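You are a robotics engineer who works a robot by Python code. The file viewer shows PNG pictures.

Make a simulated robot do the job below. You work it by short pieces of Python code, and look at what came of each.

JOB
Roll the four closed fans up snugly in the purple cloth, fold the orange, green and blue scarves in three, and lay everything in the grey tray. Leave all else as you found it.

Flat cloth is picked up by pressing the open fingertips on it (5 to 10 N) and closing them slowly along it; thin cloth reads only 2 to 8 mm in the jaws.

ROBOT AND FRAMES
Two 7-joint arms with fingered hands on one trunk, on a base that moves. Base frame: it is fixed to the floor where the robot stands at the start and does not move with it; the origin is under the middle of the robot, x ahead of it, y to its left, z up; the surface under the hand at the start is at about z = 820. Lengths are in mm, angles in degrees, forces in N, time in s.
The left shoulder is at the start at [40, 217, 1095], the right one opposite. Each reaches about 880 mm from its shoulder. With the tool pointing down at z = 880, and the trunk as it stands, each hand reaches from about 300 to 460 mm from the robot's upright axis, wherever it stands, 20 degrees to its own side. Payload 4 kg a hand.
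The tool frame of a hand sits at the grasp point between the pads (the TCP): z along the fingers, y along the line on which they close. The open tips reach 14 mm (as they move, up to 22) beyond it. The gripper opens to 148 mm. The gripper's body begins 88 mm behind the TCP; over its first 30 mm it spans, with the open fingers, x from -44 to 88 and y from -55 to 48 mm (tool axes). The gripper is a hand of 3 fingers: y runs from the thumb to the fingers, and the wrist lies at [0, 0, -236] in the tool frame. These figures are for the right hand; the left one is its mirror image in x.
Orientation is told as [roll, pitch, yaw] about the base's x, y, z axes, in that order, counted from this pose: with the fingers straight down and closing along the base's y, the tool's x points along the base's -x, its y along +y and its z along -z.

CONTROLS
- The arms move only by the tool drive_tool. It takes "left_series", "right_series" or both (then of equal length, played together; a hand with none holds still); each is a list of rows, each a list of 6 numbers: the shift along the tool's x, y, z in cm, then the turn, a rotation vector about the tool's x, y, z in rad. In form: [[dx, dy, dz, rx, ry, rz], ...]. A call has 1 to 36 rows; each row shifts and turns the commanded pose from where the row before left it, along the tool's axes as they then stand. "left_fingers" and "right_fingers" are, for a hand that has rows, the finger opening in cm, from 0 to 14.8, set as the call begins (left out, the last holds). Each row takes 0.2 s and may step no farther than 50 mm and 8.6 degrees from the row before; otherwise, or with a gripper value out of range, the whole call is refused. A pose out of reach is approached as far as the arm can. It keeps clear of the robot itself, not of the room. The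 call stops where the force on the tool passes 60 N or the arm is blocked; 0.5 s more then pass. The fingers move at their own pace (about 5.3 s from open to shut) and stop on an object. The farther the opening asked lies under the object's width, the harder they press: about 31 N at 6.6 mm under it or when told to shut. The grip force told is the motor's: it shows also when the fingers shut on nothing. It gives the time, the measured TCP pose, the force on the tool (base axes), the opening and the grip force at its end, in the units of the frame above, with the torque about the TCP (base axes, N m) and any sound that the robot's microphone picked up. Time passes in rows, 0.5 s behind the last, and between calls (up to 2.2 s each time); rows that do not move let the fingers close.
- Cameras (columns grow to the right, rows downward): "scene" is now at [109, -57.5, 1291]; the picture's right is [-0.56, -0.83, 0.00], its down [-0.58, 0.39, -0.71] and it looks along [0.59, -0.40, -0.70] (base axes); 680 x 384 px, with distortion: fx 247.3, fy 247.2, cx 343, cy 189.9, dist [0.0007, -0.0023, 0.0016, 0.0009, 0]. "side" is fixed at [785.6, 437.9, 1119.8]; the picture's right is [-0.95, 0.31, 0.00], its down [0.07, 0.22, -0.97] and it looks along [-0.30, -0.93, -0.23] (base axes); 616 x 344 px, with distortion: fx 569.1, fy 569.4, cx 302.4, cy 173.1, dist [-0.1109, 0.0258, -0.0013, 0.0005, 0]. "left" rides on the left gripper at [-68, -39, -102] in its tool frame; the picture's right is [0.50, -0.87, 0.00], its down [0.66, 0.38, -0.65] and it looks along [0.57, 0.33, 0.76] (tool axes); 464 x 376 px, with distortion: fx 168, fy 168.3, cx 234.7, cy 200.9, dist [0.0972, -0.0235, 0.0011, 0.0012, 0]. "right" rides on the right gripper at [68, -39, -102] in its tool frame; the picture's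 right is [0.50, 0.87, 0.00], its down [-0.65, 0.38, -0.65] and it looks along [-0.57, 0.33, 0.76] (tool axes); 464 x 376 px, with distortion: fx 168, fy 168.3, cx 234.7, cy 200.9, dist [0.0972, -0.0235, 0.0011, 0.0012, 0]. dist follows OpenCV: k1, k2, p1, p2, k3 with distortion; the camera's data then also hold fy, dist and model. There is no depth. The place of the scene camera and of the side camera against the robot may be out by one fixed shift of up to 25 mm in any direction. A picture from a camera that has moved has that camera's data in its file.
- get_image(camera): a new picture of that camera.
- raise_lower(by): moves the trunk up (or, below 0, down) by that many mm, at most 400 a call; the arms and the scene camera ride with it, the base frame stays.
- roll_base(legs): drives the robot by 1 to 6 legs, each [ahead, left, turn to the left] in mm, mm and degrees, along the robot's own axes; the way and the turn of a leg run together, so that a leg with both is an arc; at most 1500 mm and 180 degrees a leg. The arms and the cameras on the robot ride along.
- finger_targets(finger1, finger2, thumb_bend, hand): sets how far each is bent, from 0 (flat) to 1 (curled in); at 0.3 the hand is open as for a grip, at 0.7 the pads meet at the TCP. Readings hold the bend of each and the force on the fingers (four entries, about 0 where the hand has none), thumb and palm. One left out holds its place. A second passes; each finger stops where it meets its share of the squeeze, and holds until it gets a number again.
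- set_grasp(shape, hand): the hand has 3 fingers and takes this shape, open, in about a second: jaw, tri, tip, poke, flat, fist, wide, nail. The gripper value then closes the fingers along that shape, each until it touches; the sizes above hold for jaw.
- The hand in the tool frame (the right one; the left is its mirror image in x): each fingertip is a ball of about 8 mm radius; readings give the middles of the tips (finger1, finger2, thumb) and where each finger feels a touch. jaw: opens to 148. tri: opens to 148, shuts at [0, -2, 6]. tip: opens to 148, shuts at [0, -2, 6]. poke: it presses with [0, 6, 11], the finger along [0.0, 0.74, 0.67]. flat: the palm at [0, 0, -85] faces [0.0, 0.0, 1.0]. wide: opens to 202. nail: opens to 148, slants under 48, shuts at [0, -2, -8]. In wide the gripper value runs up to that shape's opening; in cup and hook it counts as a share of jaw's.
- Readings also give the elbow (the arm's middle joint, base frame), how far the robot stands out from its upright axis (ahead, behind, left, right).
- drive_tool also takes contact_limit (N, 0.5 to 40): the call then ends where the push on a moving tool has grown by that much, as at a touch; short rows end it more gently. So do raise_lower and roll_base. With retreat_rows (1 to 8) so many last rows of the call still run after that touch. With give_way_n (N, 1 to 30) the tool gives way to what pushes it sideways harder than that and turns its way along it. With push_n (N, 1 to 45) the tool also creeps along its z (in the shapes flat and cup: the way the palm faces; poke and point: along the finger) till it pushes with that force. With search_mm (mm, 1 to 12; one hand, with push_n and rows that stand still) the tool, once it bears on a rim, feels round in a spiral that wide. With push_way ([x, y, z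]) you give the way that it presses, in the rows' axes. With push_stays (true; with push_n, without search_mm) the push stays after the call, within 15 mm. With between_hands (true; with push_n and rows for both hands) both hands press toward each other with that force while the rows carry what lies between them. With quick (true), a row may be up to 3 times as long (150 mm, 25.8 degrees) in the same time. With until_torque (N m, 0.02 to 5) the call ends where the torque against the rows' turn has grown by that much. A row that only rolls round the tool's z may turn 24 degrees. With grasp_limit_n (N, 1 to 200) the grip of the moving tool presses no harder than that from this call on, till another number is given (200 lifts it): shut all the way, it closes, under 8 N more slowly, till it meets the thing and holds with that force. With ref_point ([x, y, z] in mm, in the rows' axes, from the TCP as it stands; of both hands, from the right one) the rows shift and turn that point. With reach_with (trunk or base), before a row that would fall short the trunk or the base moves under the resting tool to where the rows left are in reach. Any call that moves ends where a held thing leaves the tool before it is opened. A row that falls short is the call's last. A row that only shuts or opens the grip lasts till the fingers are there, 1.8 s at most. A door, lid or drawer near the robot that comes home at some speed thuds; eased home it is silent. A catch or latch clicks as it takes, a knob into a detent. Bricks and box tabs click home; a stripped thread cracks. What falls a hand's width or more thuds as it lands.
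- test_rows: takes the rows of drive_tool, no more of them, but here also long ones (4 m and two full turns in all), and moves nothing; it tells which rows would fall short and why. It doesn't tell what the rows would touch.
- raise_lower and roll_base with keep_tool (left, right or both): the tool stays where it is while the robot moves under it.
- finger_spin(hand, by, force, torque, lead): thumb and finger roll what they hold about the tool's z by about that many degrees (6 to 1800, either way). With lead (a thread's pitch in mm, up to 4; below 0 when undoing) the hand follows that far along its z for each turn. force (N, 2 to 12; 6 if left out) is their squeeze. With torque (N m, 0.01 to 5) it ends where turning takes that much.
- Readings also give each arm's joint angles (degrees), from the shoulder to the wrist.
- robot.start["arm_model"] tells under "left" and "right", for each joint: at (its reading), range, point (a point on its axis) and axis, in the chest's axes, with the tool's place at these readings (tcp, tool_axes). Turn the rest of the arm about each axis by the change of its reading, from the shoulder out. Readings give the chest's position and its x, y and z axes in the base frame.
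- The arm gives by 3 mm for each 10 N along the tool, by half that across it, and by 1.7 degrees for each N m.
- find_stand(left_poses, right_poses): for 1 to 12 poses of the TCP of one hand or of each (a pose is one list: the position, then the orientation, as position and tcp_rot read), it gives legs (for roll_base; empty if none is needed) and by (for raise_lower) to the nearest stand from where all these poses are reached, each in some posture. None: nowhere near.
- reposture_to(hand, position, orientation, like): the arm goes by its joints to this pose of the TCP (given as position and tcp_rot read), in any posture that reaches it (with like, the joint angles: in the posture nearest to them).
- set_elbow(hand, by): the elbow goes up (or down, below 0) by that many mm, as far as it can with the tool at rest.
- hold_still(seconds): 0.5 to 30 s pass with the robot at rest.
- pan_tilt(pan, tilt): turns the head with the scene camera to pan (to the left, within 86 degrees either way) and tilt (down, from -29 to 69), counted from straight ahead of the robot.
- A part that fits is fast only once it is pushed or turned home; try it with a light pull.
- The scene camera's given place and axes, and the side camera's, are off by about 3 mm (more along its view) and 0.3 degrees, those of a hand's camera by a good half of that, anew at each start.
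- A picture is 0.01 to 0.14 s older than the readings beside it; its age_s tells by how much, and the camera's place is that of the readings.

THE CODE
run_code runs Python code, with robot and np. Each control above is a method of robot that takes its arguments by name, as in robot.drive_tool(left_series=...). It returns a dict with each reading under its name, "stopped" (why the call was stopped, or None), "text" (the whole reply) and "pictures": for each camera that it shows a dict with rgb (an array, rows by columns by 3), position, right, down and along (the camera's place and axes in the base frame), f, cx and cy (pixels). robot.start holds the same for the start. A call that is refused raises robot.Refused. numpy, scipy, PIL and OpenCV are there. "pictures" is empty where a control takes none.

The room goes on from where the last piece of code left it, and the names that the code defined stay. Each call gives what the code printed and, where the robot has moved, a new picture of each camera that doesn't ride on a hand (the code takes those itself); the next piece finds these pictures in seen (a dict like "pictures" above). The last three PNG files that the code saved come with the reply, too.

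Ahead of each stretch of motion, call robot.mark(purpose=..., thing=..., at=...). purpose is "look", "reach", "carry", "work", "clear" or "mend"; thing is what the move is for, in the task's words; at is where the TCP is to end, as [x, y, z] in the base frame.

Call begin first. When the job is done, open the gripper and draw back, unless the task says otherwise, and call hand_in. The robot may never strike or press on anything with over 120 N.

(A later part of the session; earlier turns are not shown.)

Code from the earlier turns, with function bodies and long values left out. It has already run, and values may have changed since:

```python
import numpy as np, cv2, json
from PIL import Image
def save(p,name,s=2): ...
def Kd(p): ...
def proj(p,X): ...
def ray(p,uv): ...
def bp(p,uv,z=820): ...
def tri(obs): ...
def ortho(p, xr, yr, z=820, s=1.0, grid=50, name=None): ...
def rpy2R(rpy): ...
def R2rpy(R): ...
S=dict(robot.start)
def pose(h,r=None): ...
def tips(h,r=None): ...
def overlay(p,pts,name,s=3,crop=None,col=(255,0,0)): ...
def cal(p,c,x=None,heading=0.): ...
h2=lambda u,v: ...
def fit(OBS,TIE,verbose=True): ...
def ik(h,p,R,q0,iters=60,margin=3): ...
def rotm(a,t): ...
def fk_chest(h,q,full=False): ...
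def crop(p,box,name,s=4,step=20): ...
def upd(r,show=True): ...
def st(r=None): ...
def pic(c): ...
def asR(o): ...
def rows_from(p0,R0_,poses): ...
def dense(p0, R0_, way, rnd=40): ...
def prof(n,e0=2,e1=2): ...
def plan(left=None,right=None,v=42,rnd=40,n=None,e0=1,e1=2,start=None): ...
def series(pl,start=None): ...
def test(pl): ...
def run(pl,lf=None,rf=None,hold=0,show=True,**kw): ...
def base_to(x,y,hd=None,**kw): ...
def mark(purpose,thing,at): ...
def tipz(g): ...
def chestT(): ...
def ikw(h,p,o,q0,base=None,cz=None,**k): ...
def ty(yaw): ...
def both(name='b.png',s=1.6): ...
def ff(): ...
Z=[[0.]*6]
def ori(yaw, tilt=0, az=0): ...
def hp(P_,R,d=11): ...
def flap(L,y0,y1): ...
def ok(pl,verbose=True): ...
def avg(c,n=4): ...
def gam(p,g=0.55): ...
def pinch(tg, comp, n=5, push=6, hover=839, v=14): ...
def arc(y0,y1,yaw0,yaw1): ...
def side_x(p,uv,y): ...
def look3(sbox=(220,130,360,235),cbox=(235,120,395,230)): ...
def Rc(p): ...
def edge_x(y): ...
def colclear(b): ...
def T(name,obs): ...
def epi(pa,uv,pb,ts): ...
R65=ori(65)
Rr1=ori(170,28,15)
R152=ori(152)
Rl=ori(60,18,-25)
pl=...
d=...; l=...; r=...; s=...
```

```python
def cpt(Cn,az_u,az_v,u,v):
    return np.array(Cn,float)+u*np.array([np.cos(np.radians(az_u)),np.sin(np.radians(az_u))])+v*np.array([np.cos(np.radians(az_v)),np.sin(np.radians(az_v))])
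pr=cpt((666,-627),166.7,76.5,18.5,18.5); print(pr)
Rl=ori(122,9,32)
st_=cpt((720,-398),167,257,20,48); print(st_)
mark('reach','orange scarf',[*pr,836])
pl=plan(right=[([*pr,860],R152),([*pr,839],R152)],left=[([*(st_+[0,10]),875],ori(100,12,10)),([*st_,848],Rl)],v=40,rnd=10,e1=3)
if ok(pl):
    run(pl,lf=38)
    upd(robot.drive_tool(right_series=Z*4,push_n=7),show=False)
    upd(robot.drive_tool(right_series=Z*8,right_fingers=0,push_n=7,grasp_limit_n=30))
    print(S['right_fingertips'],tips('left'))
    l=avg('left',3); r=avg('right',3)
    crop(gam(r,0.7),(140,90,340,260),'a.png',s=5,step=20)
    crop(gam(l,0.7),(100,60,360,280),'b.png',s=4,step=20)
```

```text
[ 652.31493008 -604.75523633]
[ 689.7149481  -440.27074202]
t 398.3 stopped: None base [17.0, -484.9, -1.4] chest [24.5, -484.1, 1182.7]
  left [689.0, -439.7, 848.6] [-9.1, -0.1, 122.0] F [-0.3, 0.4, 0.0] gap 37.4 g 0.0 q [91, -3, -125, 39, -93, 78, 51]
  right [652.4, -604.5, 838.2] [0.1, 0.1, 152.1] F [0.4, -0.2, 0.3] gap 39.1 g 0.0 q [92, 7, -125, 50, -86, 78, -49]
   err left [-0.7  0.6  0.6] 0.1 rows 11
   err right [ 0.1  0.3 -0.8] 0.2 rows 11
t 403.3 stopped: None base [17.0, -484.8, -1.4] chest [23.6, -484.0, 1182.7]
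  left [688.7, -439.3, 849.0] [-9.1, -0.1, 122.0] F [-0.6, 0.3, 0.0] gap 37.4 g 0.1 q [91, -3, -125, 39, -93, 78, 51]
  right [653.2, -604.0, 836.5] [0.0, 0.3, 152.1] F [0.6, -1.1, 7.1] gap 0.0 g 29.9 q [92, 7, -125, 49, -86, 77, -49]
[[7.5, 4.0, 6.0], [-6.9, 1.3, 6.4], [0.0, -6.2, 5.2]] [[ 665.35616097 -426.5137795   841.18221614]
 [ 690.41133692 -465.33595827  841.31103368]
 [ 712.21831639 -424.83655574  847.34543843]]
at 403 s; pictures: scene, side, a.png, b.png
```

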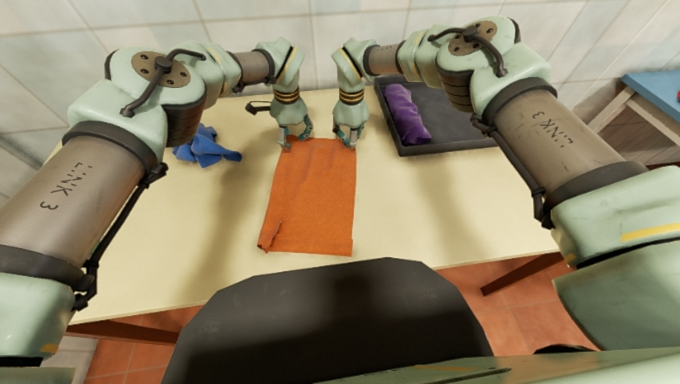

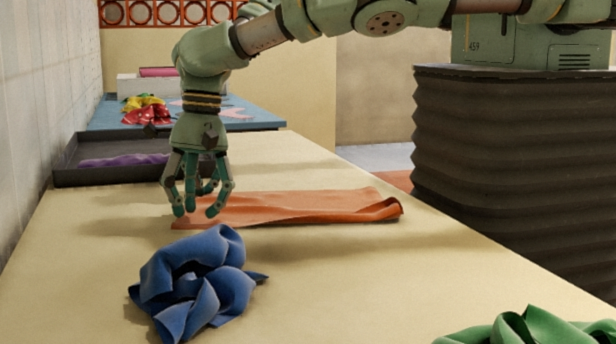

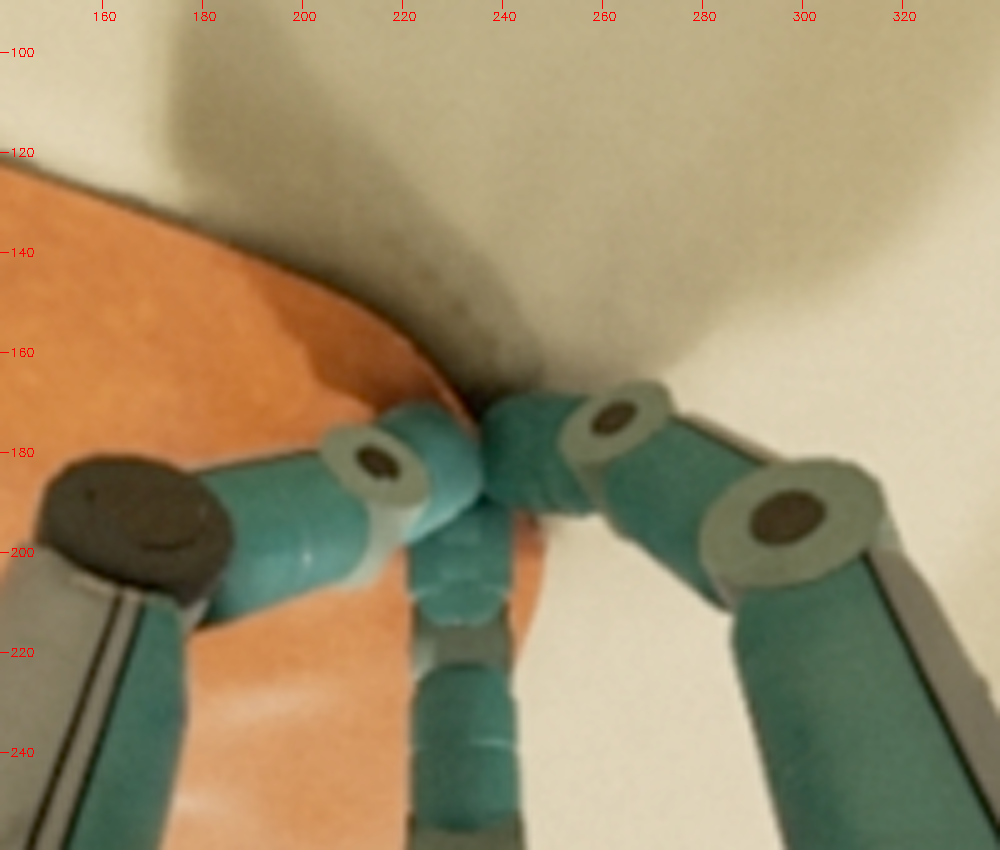

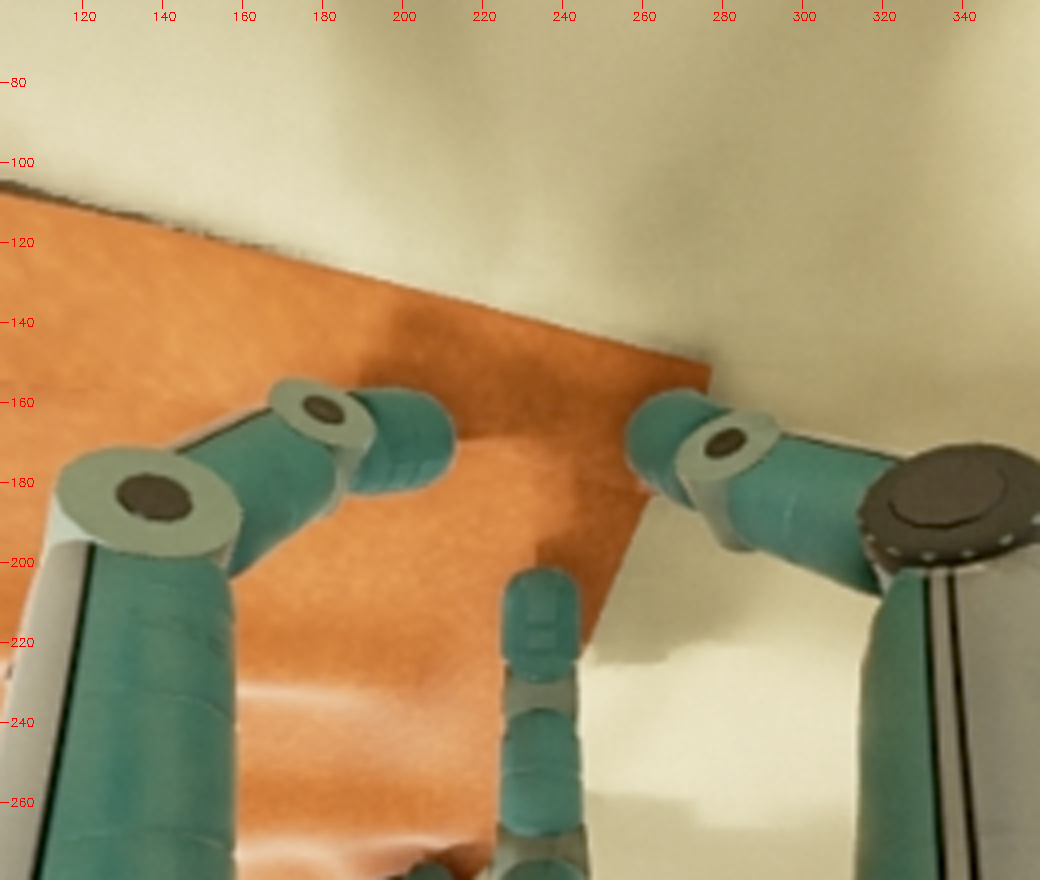

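```python
run(plan(right=[(pose('right')[0]+[0,0,18],R152)],n=3),hold=3)
l=avg('left',3); r=avg('right',3)
crop(gam(r,0.7),(140,90,340,260),'a.png',s=5,step=20)
a=ortho(gam(r,0.7),(590,730),(-680,-540),z=822.5,s=5,grid=20)
b=ortho(gam(l,0.7),(630,770),(-490,-350),z=826,s=5,grid=20)
Image.fromarray(np.hstack([b,a])).save('b.png')
crop(gam(avg('side',2),0.6),(140,150,300,250),'c.png',s=6,step=10);
```

```text
t 404.6 stopped: None base [17.0, -484.8, -1.4] chest [24.7, -484.1, 1182.7]
  left [689.3, -439.3, 848.7] [-9.1, -0.1, 122.0] F [0.2, 0.5, 0.2] gap 37.4 g 0.1 q [91, -3, -125, 39, -93, 78, 51]
  right [651.9, -603.8, 850.7] [0.1, -0.3, 151.7] F [0.8, -0.5, -0.3] gap 0.0 g 29.9 q [93, 7, -125, 50, -86, 79, -49]
   err right [-1.3  0.2 -3.8] 0.4 rows 6
at 405 s; pictures: scene, side, a.png, b.png, c.png
```

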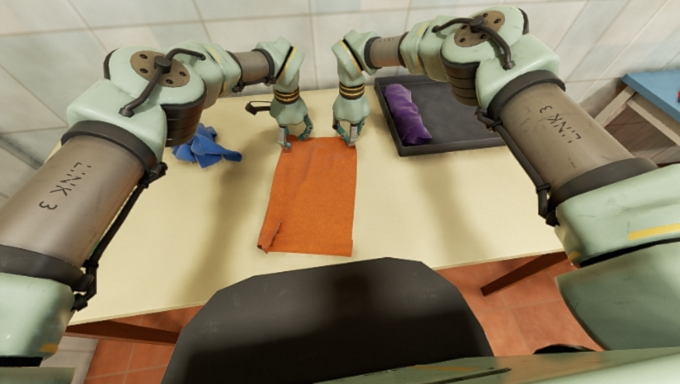

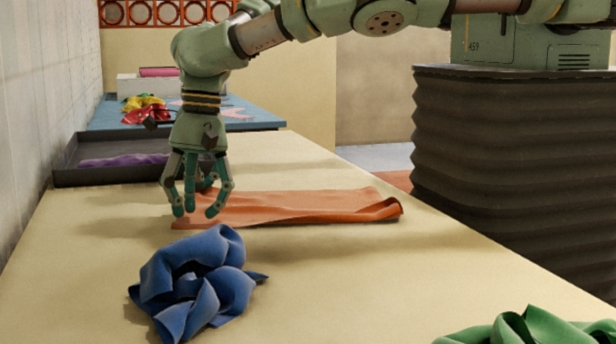

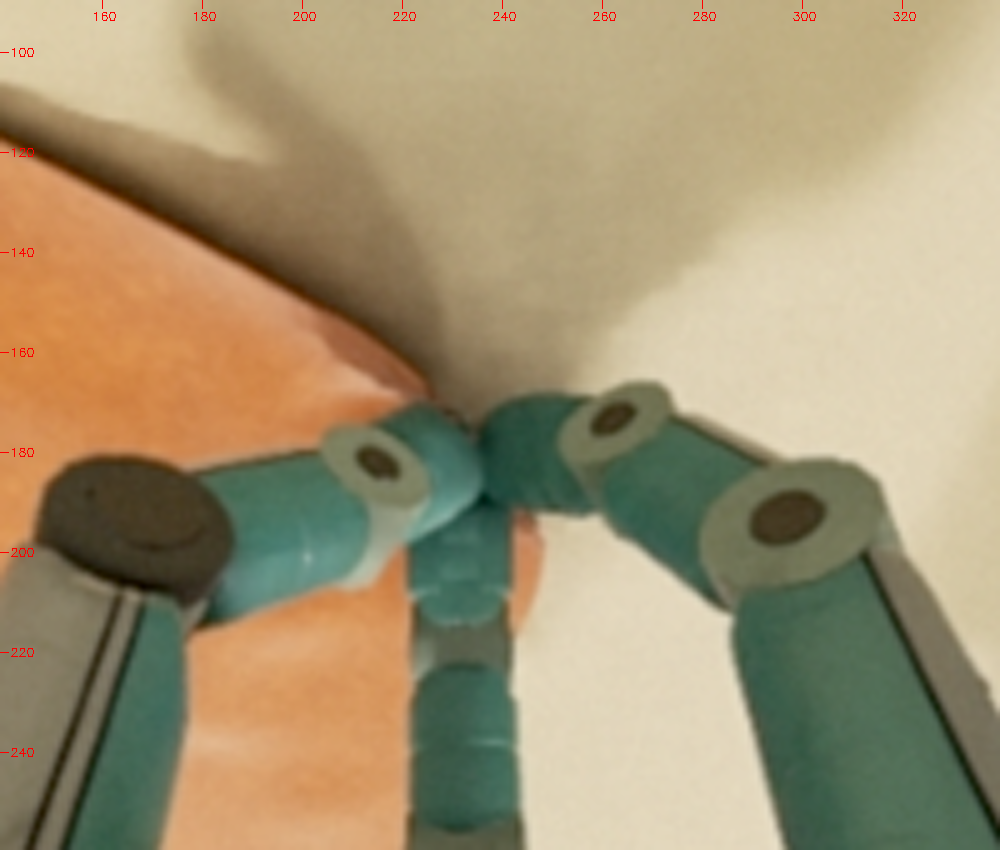

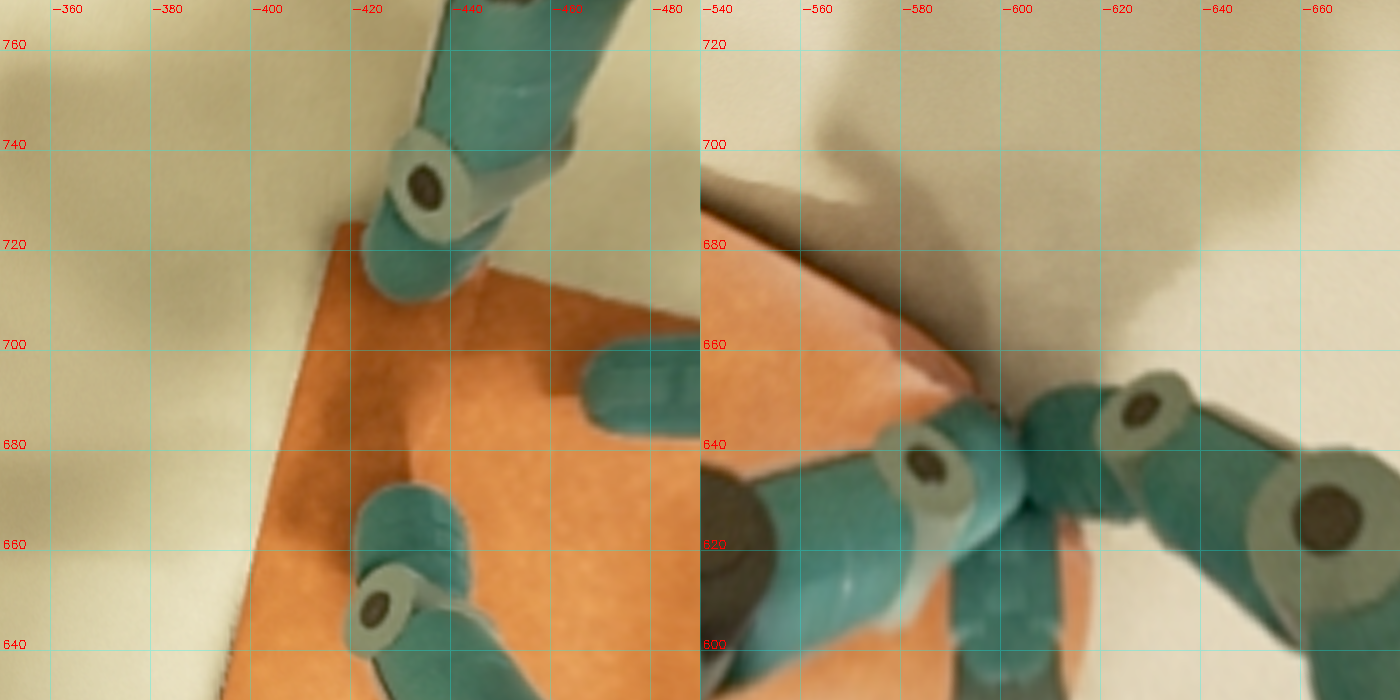

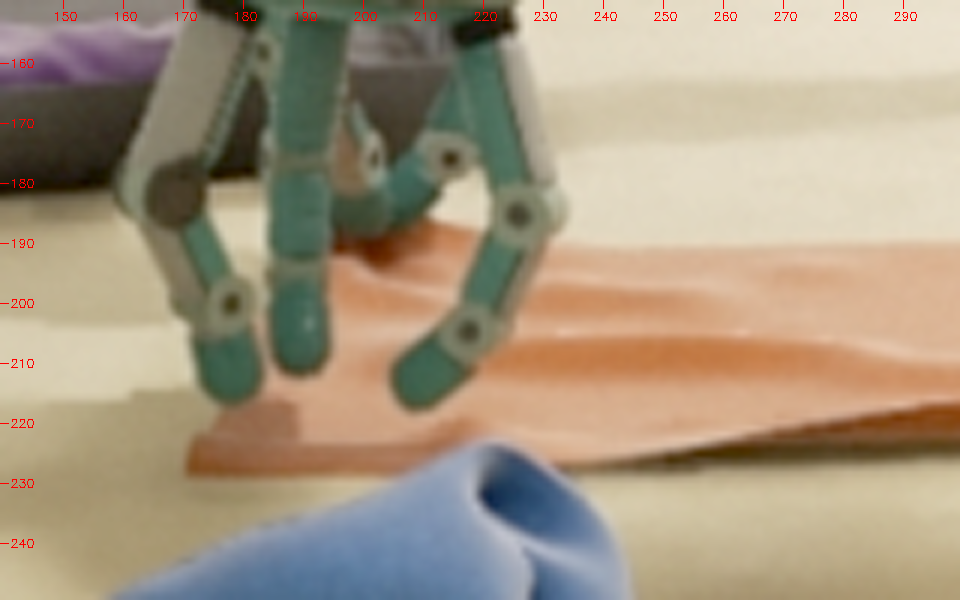

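```python
mark('mend','orange scarf',[710,-348,838])
p0=pose('left')[0]
run(plan(left=[([690,-445,839],Rl)],n=2),show=False)
upd(robot.drive_tool(left_series=Z*3,push_n=2))
p0=pose('left')[0]
pl=plan(left=[(p0+[21,92,0],Rl)],n=12,e0=1,e1=1)
if ok(pl): run(pl,push_n=2)
l=avg('left',3); s=avg('scene',3)
ortho(gam(l,0.7),(630,770),(-450,-290),z=824,s=5,grid=20,name='a.png')
ortho(gam(s,0.7),(240,800),(-760,-260),z=824,s=1.8,grid=50,name='b.png')
crop(gam(avg('side',2),0.6),(140,150,450,260),'c.png',s=4,step=10);
```

```text
t 406.7 stopped: None base [17.0, -484.8, -1.4] chest [24.3, -484.2, 1182.7]
  left [690.3, -444.9, 837.7] [-9.0, -0.1, 122.0] F [-0.5, 0.5, 2.0] gap 37.6 g 0.0 q [89, -5, -125, 35, -92, 78, 49]
  right [651.8, -604.0, 850.9] [0.1, -0.3, 151.6] F [0.6, -0.7, -0.4] gap 0.0 g 30.0 q [93, 7, -125, 50, -86, 79, -49]
t 409.6 stopped: None base [17.0, -484.9, -1.4] chest [24.4, -483.6, 1182.7]
  left [711.5, -353.5, 837.7] [-8.9, 0.2, 121.9] F [-0.4, -1.9, 2.5] gap 38.3 g 0.0 q [89, 5, -124, 37, -92, 76, 42]
  right [651.8, -603.2, 850.8] [0.1, -0.3, 151.7] F [1.0, 0.7, -0.2] gap 0.0 g 29.7 q [93, 7, -125, 50, -86, 79, -49]
   err left [ 0.2 -0.6  0. ] 0.2 rows 12
at 410 s; pictures: scene, side, a.png, b.png, c.png
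```

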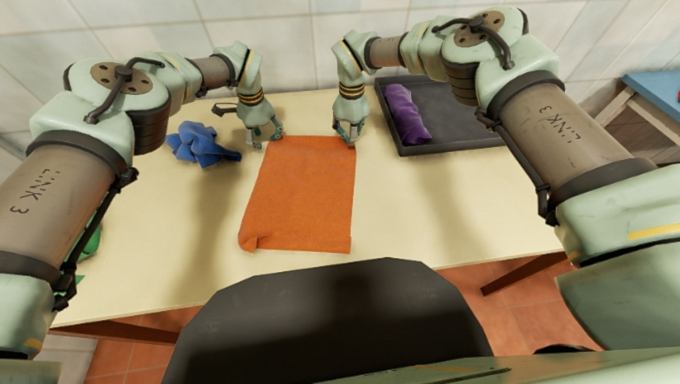

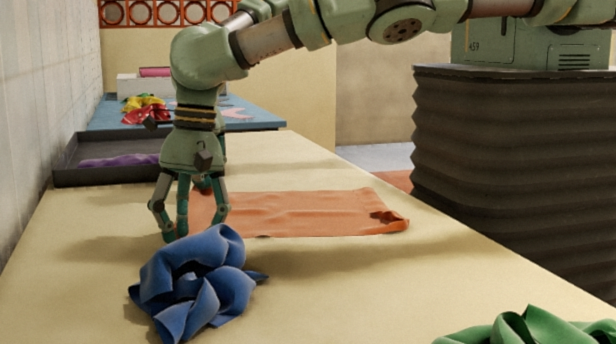

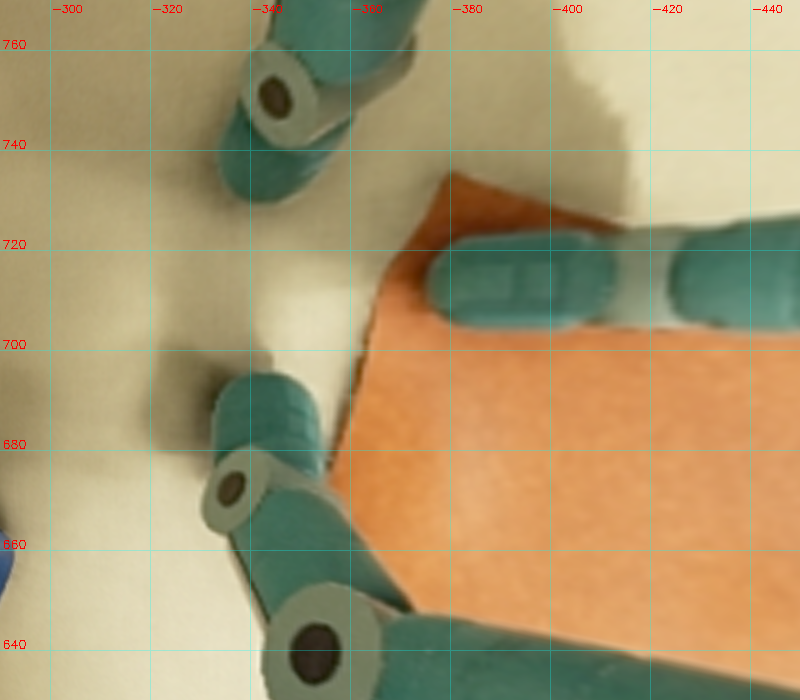

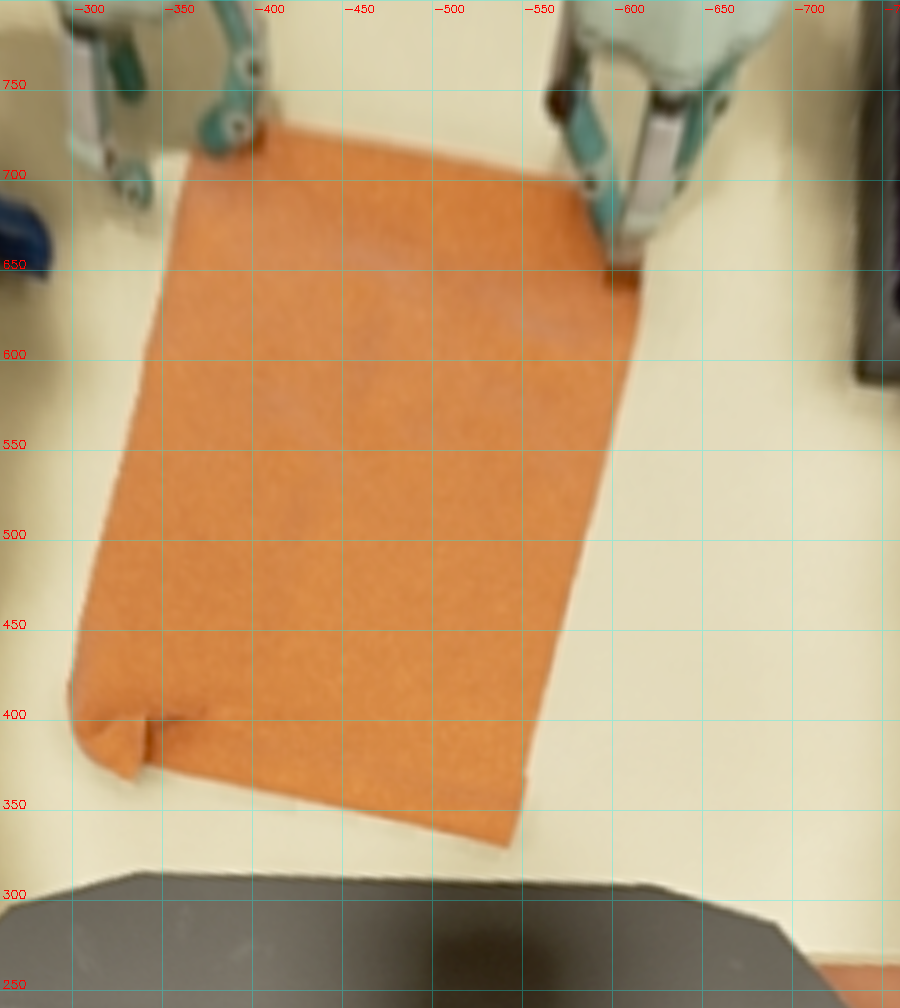

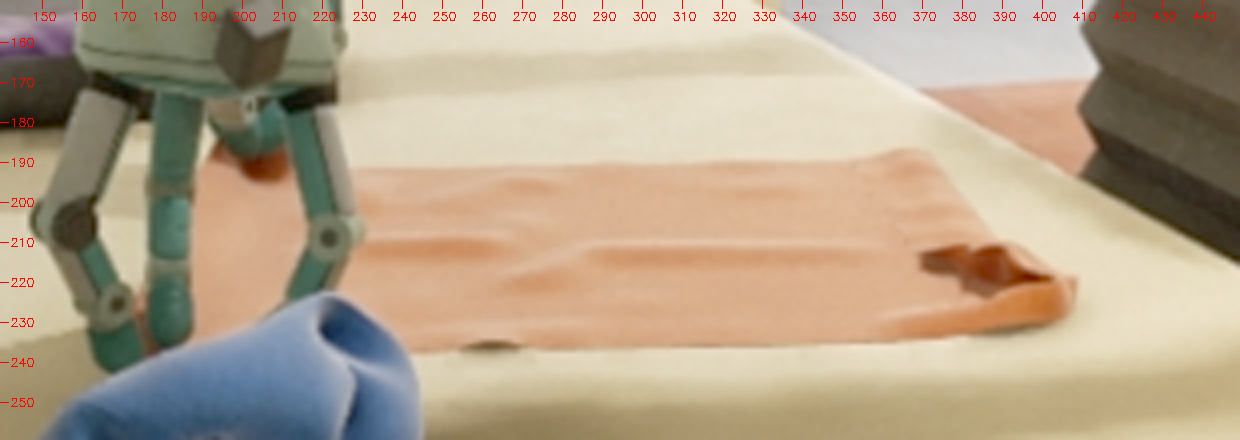

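```python
pl_=cpt((731,-372),167,257,19,19); print(pl_)
mark('reach','orange scarf',[*pl_,837])
run(plan(left=[([711,-362,853],Rl),([*pl_,851],Rl),([*pl_,840],Rl)],v=12,rnd=8),show=False)
upd(robot.drive_tool(left_series=Z*4,push_n=7))
l=avg('left',2); ortho(gam(l,0.7),(650,770),(-450,-320),z=824,s=5,grid=20,name='a.png')
pl=plan(left=[(pose('left')[0]+[0,0,-2],Rl)],n=6,e0=0,e1=0)
run(pl,lf=0,hold=2,push_n=7,grasp_limit_n=30)
mark('work','orange scarf',[690,-380,1250])
pl=plan(left=[([703,-388,885],Rl)],right=[([660,-610,885],R152)],v=18)
if ok(pl): run(pl,hold=2)
```

```text
[ 708.21289874 -386.2389612 ]
t 412.7 stopped: None base [17.0, -484.9, -1.4] chest [23.4, -484.2, 1182.7]
  left [708.8, -385.3, 837.2] [-8.9, 0.1, 122.1] F [-1.6, -0.7, 6.7] gap 37.8 g 0.1 q [88, 0, -124, 32, -92, 78, 42]
  right [651.3, -604.0, 850.8] [0.1, -0.3, 151.6] F [0.9, 0.1, -0.1] gap 0.0 g 29.8 q [93, 7, -125, 50, -86, 79, -49]
t 416.9 stopped: None base [17.0, -484.8, -1.4] chest [23.6, -483.8, 1182.7]
  left [709.1, -384.4, 834.7] [-9.0, 0.0, 122.0] F [-0.4, 1.8, 6.9] gap 0.0 g 29.7 q [88, 0, -124, 32, -92, 78, 42]
  right [651.6, -603.6, 851.0] [0.1, -0.3, 151.6] F [0.8, 0.3, -0.2] gap 0.0 g 29.8 q [93, 7, -125, 50, -86, 79, -49]
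   err left [ 0.3  0.9 -0.5] 0.0 rows 8
t 418.7 stopped: None base [17.0, -484.8, -1.4] chest [24.6, -483.8, 1182.7]
  left [701.5, -388.9, 882.1] [-9.0, 0.0, 122.0] F [0.2, 0.1, -0.1] gap 5.0 g 0.2 q [95, 4, -124, 43, -93, 80, 47]
  right [661.0, -610.5, 884.6] [0.0, 0.0, 152.2] F [0.7, -0.2, -0.7] gap 0.0 g 30.3 q [96, 8, -125, 49, -86, 82, -53]
   err left [-1.5 -0.9 -2.9] 0.0 rows 6
   err right [ 1.  -0.5 -0.4] 0.2 rows 6
at 419 s; pictures: scene, side, a.png
```

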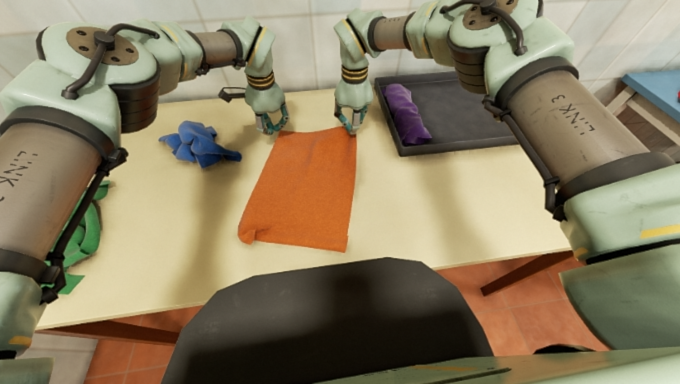

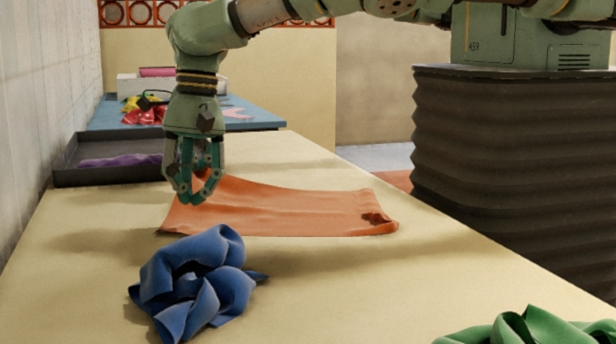

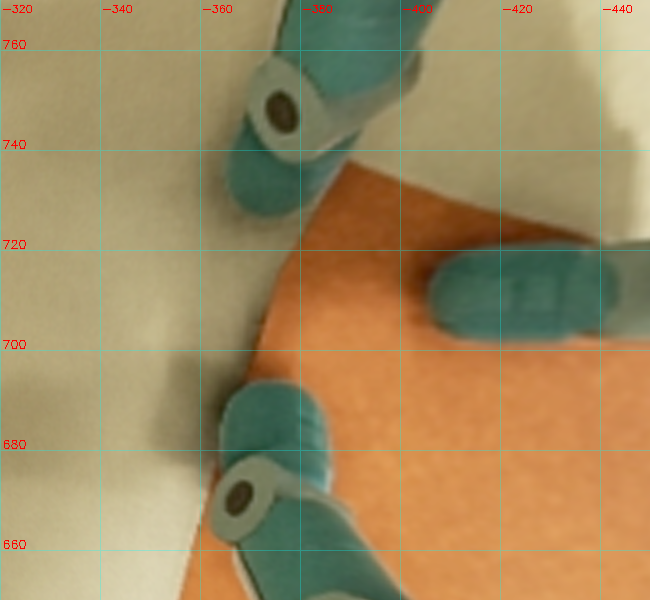

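```python
mark('mend','orange scarf',[712,-400,837])
Rl=ori(2,9,32)
pl=plan(left=[([712,-400,866],Rl)],right=[([655,-606,856],R152)],v=44)
if ok(pl):
    run(pl,lf=40,hold=1)
    l=avg('left',3); s=avg('scene',2)
    ortho(gam(l,0.7),(640,780),(-480,-330),z=823,s=5,grid=20,name='a.png')
    print(tips('left'))
```

```text
t 423.5 stopped: None base [17.0, -484.9, -1.4] chest [24.6, -484.0, 1182.7]
  left [712.7, -400.2, 866.5] [4.8, -7.7, 1.7] F [-0.2, 0.2, 0.2] gap 40.7 g 0.0 q [90, -2, -124, 30, -92, 82, -80]
  right [654.2, -605.5, 856.0] [0.0, 0.0, 152.2] F [0.6, 0.1, 0.2] gap 0.0 g 29.6 q [94, 8, -125, 50, -86, 79, -50]
   err left [ 0.7 -0.2  0.5] 0.3 rows 18
   err right [-0.8  0.5  0. ] 0.2 rows 18
[[ 736.72759184 -384.55419509  865.30266167]
 [ 689.42107965 -386.64770028  858.7413249 ]
 [ 714.84596001 -427.59833623  858.88580094]]
at 424 s; pictures: scene, side, a.png
```

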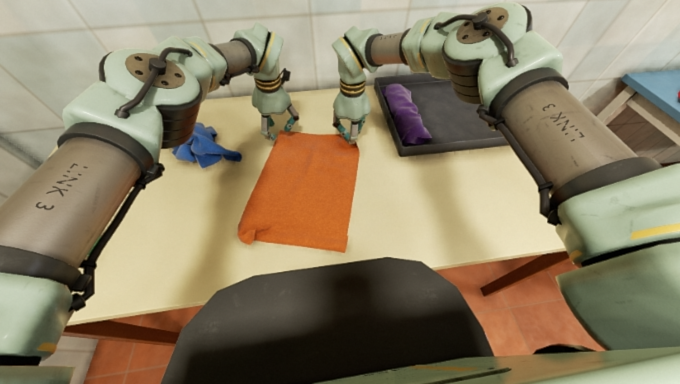

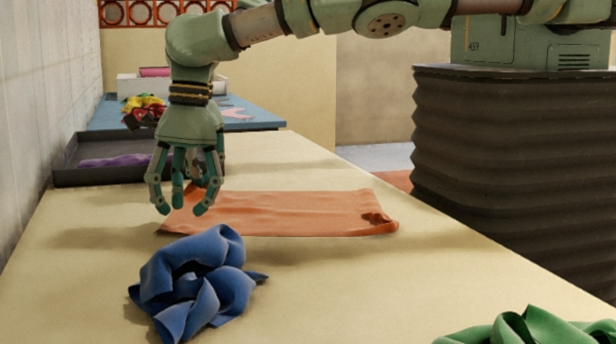

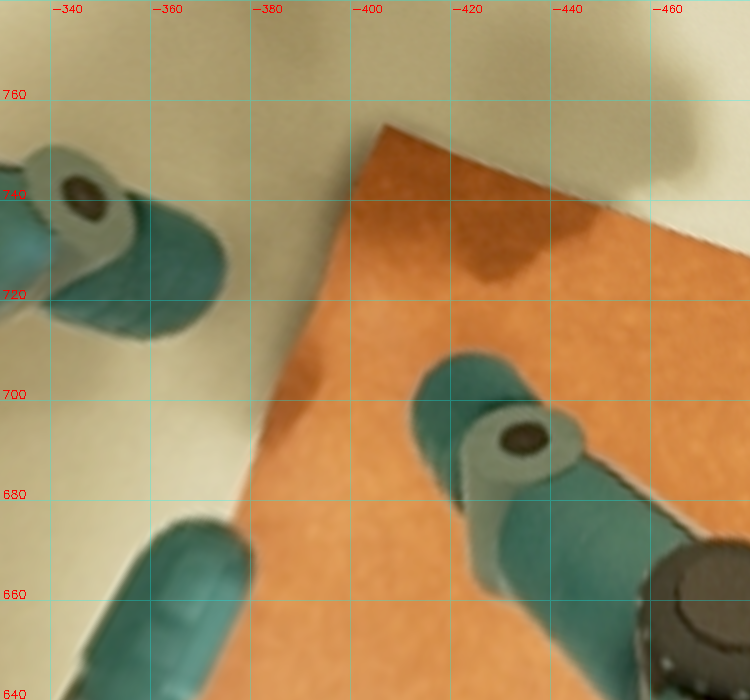

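```python
Rl=ori(-5,18,25)
pl_=cpt((755,-407),158.6,250,22,22); print(pl_)
pl=plan(left=[([*pl_,856],Rl),([*pl_,843],Rl)],v=14,rnd=8)
if ok(pl):
    run(pl,show=False)
    upd(robot.drive_tool(left_series=Z*4,push_n=7))
    l=avg('left',2); ortho(gam(l,0.7),(660,790),(-490,-350),z=823,s=5,grid=20,name='a.png')
    print(tips('left'))
```

```text
[ 726.9923289 -419.6459484]
t 427.7 stopped: None base [17.0, -484.9, -1.4] chest [22.7, -484.4, 1182.8]
  left [728.8, -420.2, 839.4] [8.9, -15.7, -6.3] F [-3.0, -0.4, 9.3] gap 39.2 g 0.1 q [88, -4, -126, 34, -97, 71, -73]
  right [653.3, -606.0, 856.5] [-0.1, 0.0, 152.1] F [0.8, -0.1, 0.1] gap 0.0 g 30.0 q [94, 7, -125, 50, -86, 79, -50]
[[ 754.44079574 -407.7311076   842.65980311]
 [ 709.55544085 -403.49306307  829.34688102]
 [ 728.32568961 -445.60643949  829.31100292]]
at 428 s; pictures: scene, side, a.png
```

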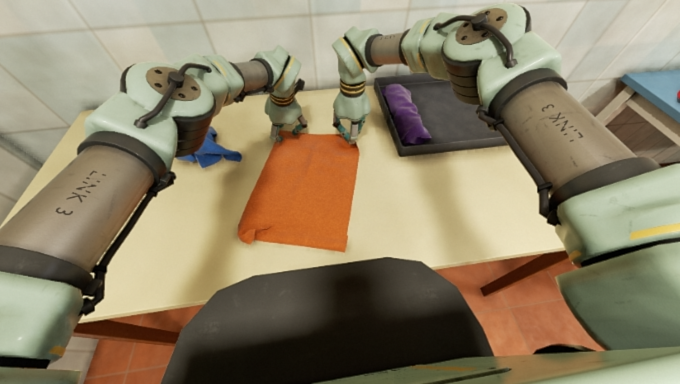

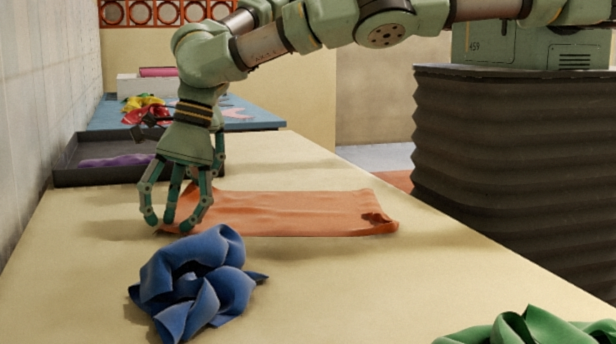

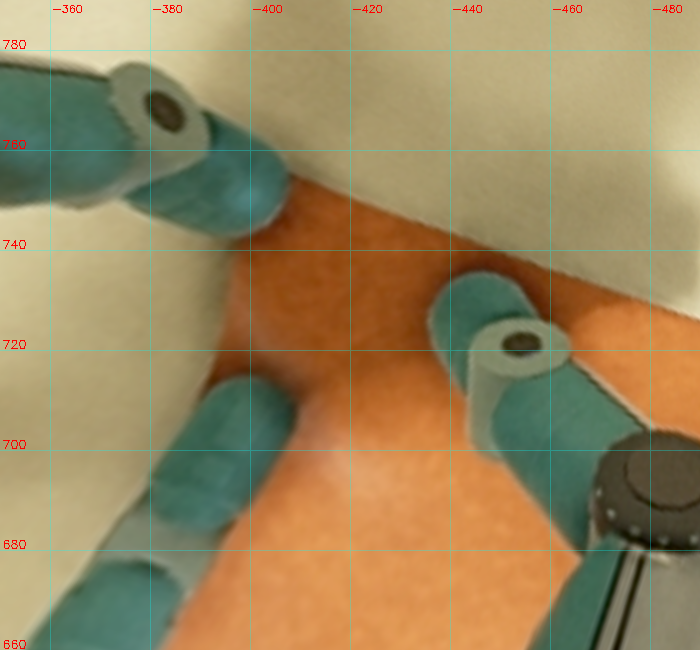

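```python
pl=plan(left=[(pose('left')[0]+[-5,-2,-3.2],Rl)],n=7,e0=0,e1=0)
run(pl,lf=0,hold=1,push_n=7,grasp_limit_n=30)
mark('work','orange scarf',[690,-380,1250])
pl=plan(left=[([712,-412,885],Rl)],right=[([655,-612,885],R152)],v=18)
if ok(pl): run(pl,hold=2)
```

```text
t 430.1 stopped: None base [17.0, -484.8, -1.4] chest [23.3, -484.1, 1182.7]
  left [724.9, -420.9, 838.1] [9.5, -15.7, -6.4] F [-0.1, 1.1, 8.4] gap 0.0 g 29.9 q [89, -3, -127, 37, -98, 70, -70]
  right [653.7, -605.5, 856.2] [0.0, 0.0, 152.2] F [0.5, -0.4, 0.1] gap 0.0 g 30.1 q [94, 7, -125, 50, -86, 79, -50]
   err left [1.1 1.3 1.9] 0.3 rows 8
t 432.1 stopped: None base [17.0, -484.8, -1.4] chest [24.6, -484.0, 1182.7]
  left [711.1, -412.1, 879.7] [9.4, -15.4, -6.3] F [-0.2, 0.5, -0.3] gap 0.0 g 13.4 q [96, 2, -127, 51, -99, 72, -64]
  right [655.9, -611.5, 884.7] [0.0, 0.0, 151.7] F [0.7, -0.4, -0.4] gap 0.0 g 29.9 q [97, 9, -124, 52, -86, 82, -50]
   err left [-0.9 -0.1 -5.3] 0.2 rows 6
   err right [ 0.9  0.5 -0.3] 0.3 rows 6
at 432 s; pictures: scene, side
```

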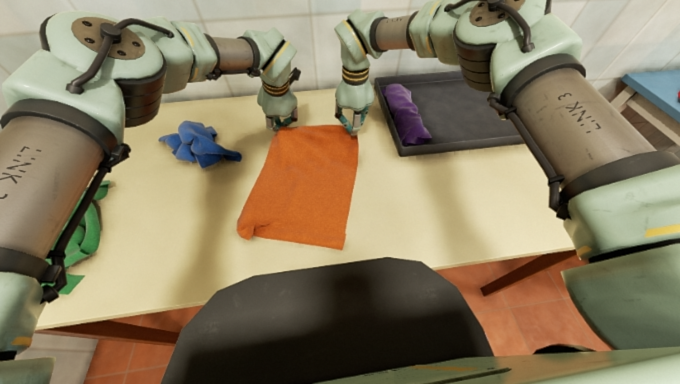

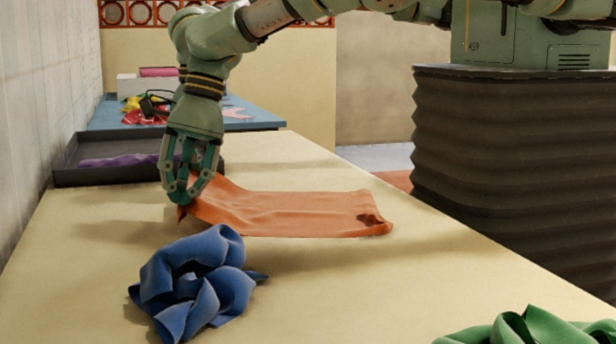

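```python
l=avg('left',3)
crop(gam(l,0.7),(120,80,350,280),'a.png',s=5,step=20)
crop(gam(avg('side',3),0.6),(140,140,260,250),'b.png',s=8,step=10)
rr=robot.get_image(camera='left'); print({k:rr[k] for k in rr if k.startswith('left_')})
print(S['left_fingertips'],S['left_touch'],S['left_finger forces'],S['left_bend'])
print(S['right_fingertips'],S['right_touch'],S['right_finger forces'],S['right_bend'])
```

```text
{}
[[-5.6, 1.8, 6.1], [5.8, 5.9, 6.9], [0.6, -6.7, 5.4]] [None, [25.1, 9.2, 14.8], [5.1, -29.4, 15.2]] [0.0, 0.0, 0.1, 0.1, 0.1, 0.0] [0.71, 0.7, 0.7]
[[7.5, 4.0, 6.0], [-6.9, 1.3, 6.4], [0.0, -6.2, 5.2]] [[21.9, 13.2, 2.6], None, [0.0, -41.9, 6.2]] [0.0, 0.0, 0.1, 0.1, 0.0, 0.0] [0.7, 0.71, 0.69]
at 432 s; pictures: a.png, b.png
```

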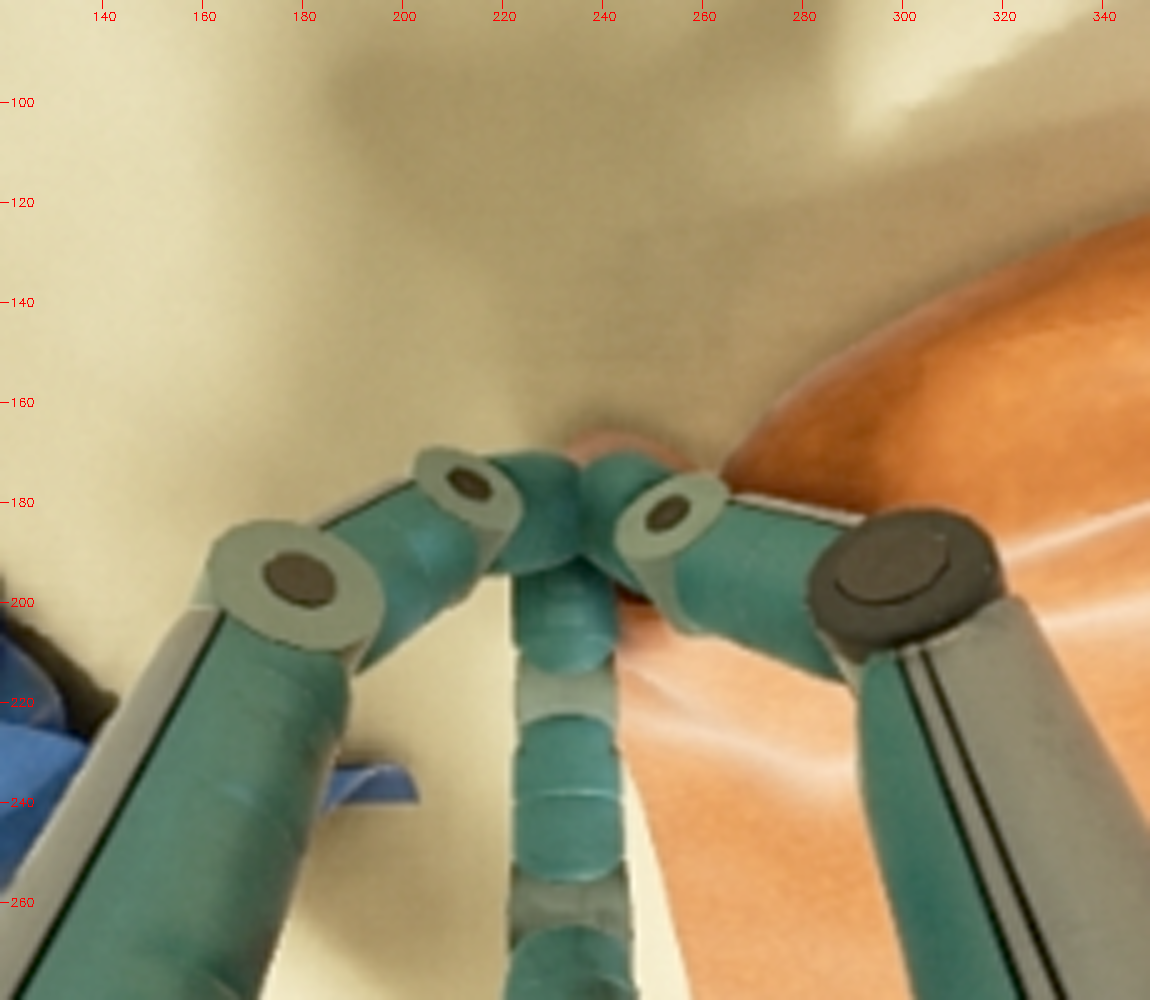

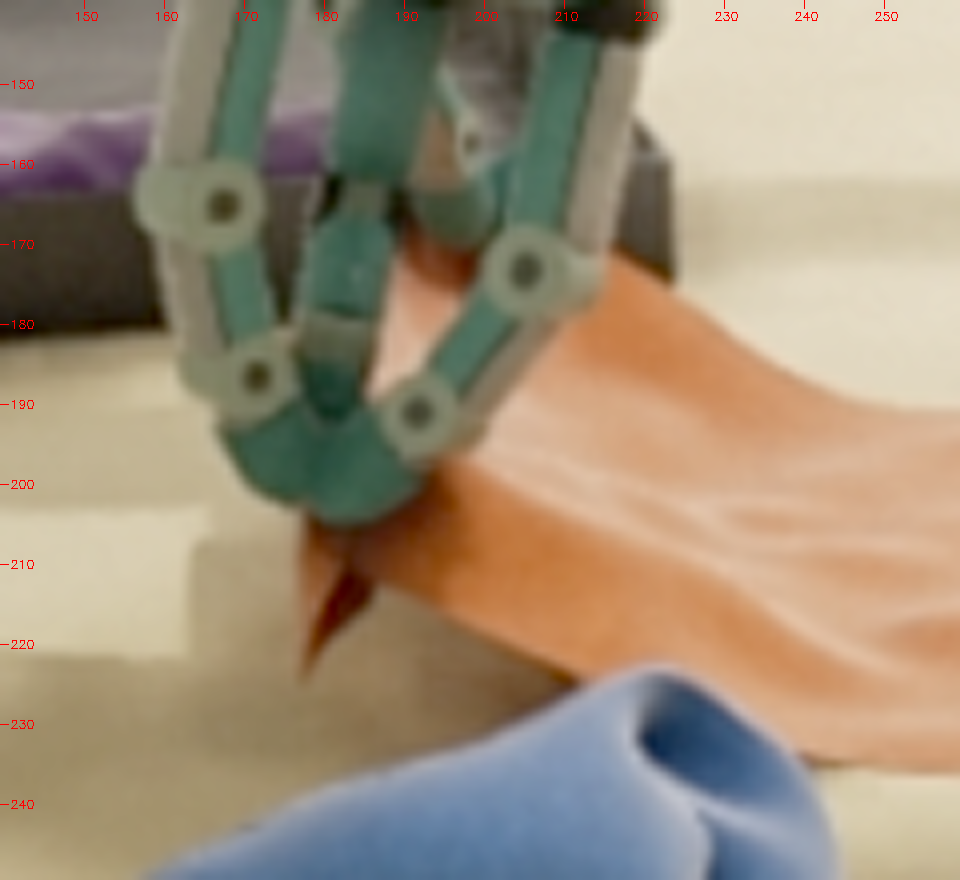

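```python
RL=ori(10,35,0);RR=ori(165,35,0)
pl=plan(left=[hp([690,-390,1020],ori(5,25,10),13),hp([690,-376,1245],RL,13)],right=[hp([675,-602,1020],ori(160,15,0),13),hp([690,-594,1245],RR,13)],v=34,e0=2,e1=3)
if ok(pl):
    run(pl,lf=0,hold=4)
    s=avg('scene',3); d=avg('side',3)
    crop(gam(s,0.6),(200,0,420,200),'a.png',s=5,step=10)
    crop(gam(d,0.6),(100,0,330,260),'b.png',s=4,step=10)
```

```text
t 436.0 stopped: None base [17.0, -484.8, -1.4] chest [23.5, -483.5, 1182.7]
  left [682.4, -374.6, 1255.8] [-6.7, -34.2, 12.0] F [0.2, -0.8, -0.5] gap 0.0 g 13.6 q [133, 17, -118, 72, -98, 82, -53]
  right [682.4, -594.5, 1255.5] [-10.2, 33.5, 162.2] F [0.0, 2.5, -0.6] gap 0.2 g 29.7 q [133, 14, -118, 69, -95, 80, -50]
   err left [-0.1  1.4  0.2] 0.3 rows 18
   err right [-0.1 -0.5 -0.1] 0.3 rows 18
at 437 s; pictures: scene, side, a.png, b.png
```

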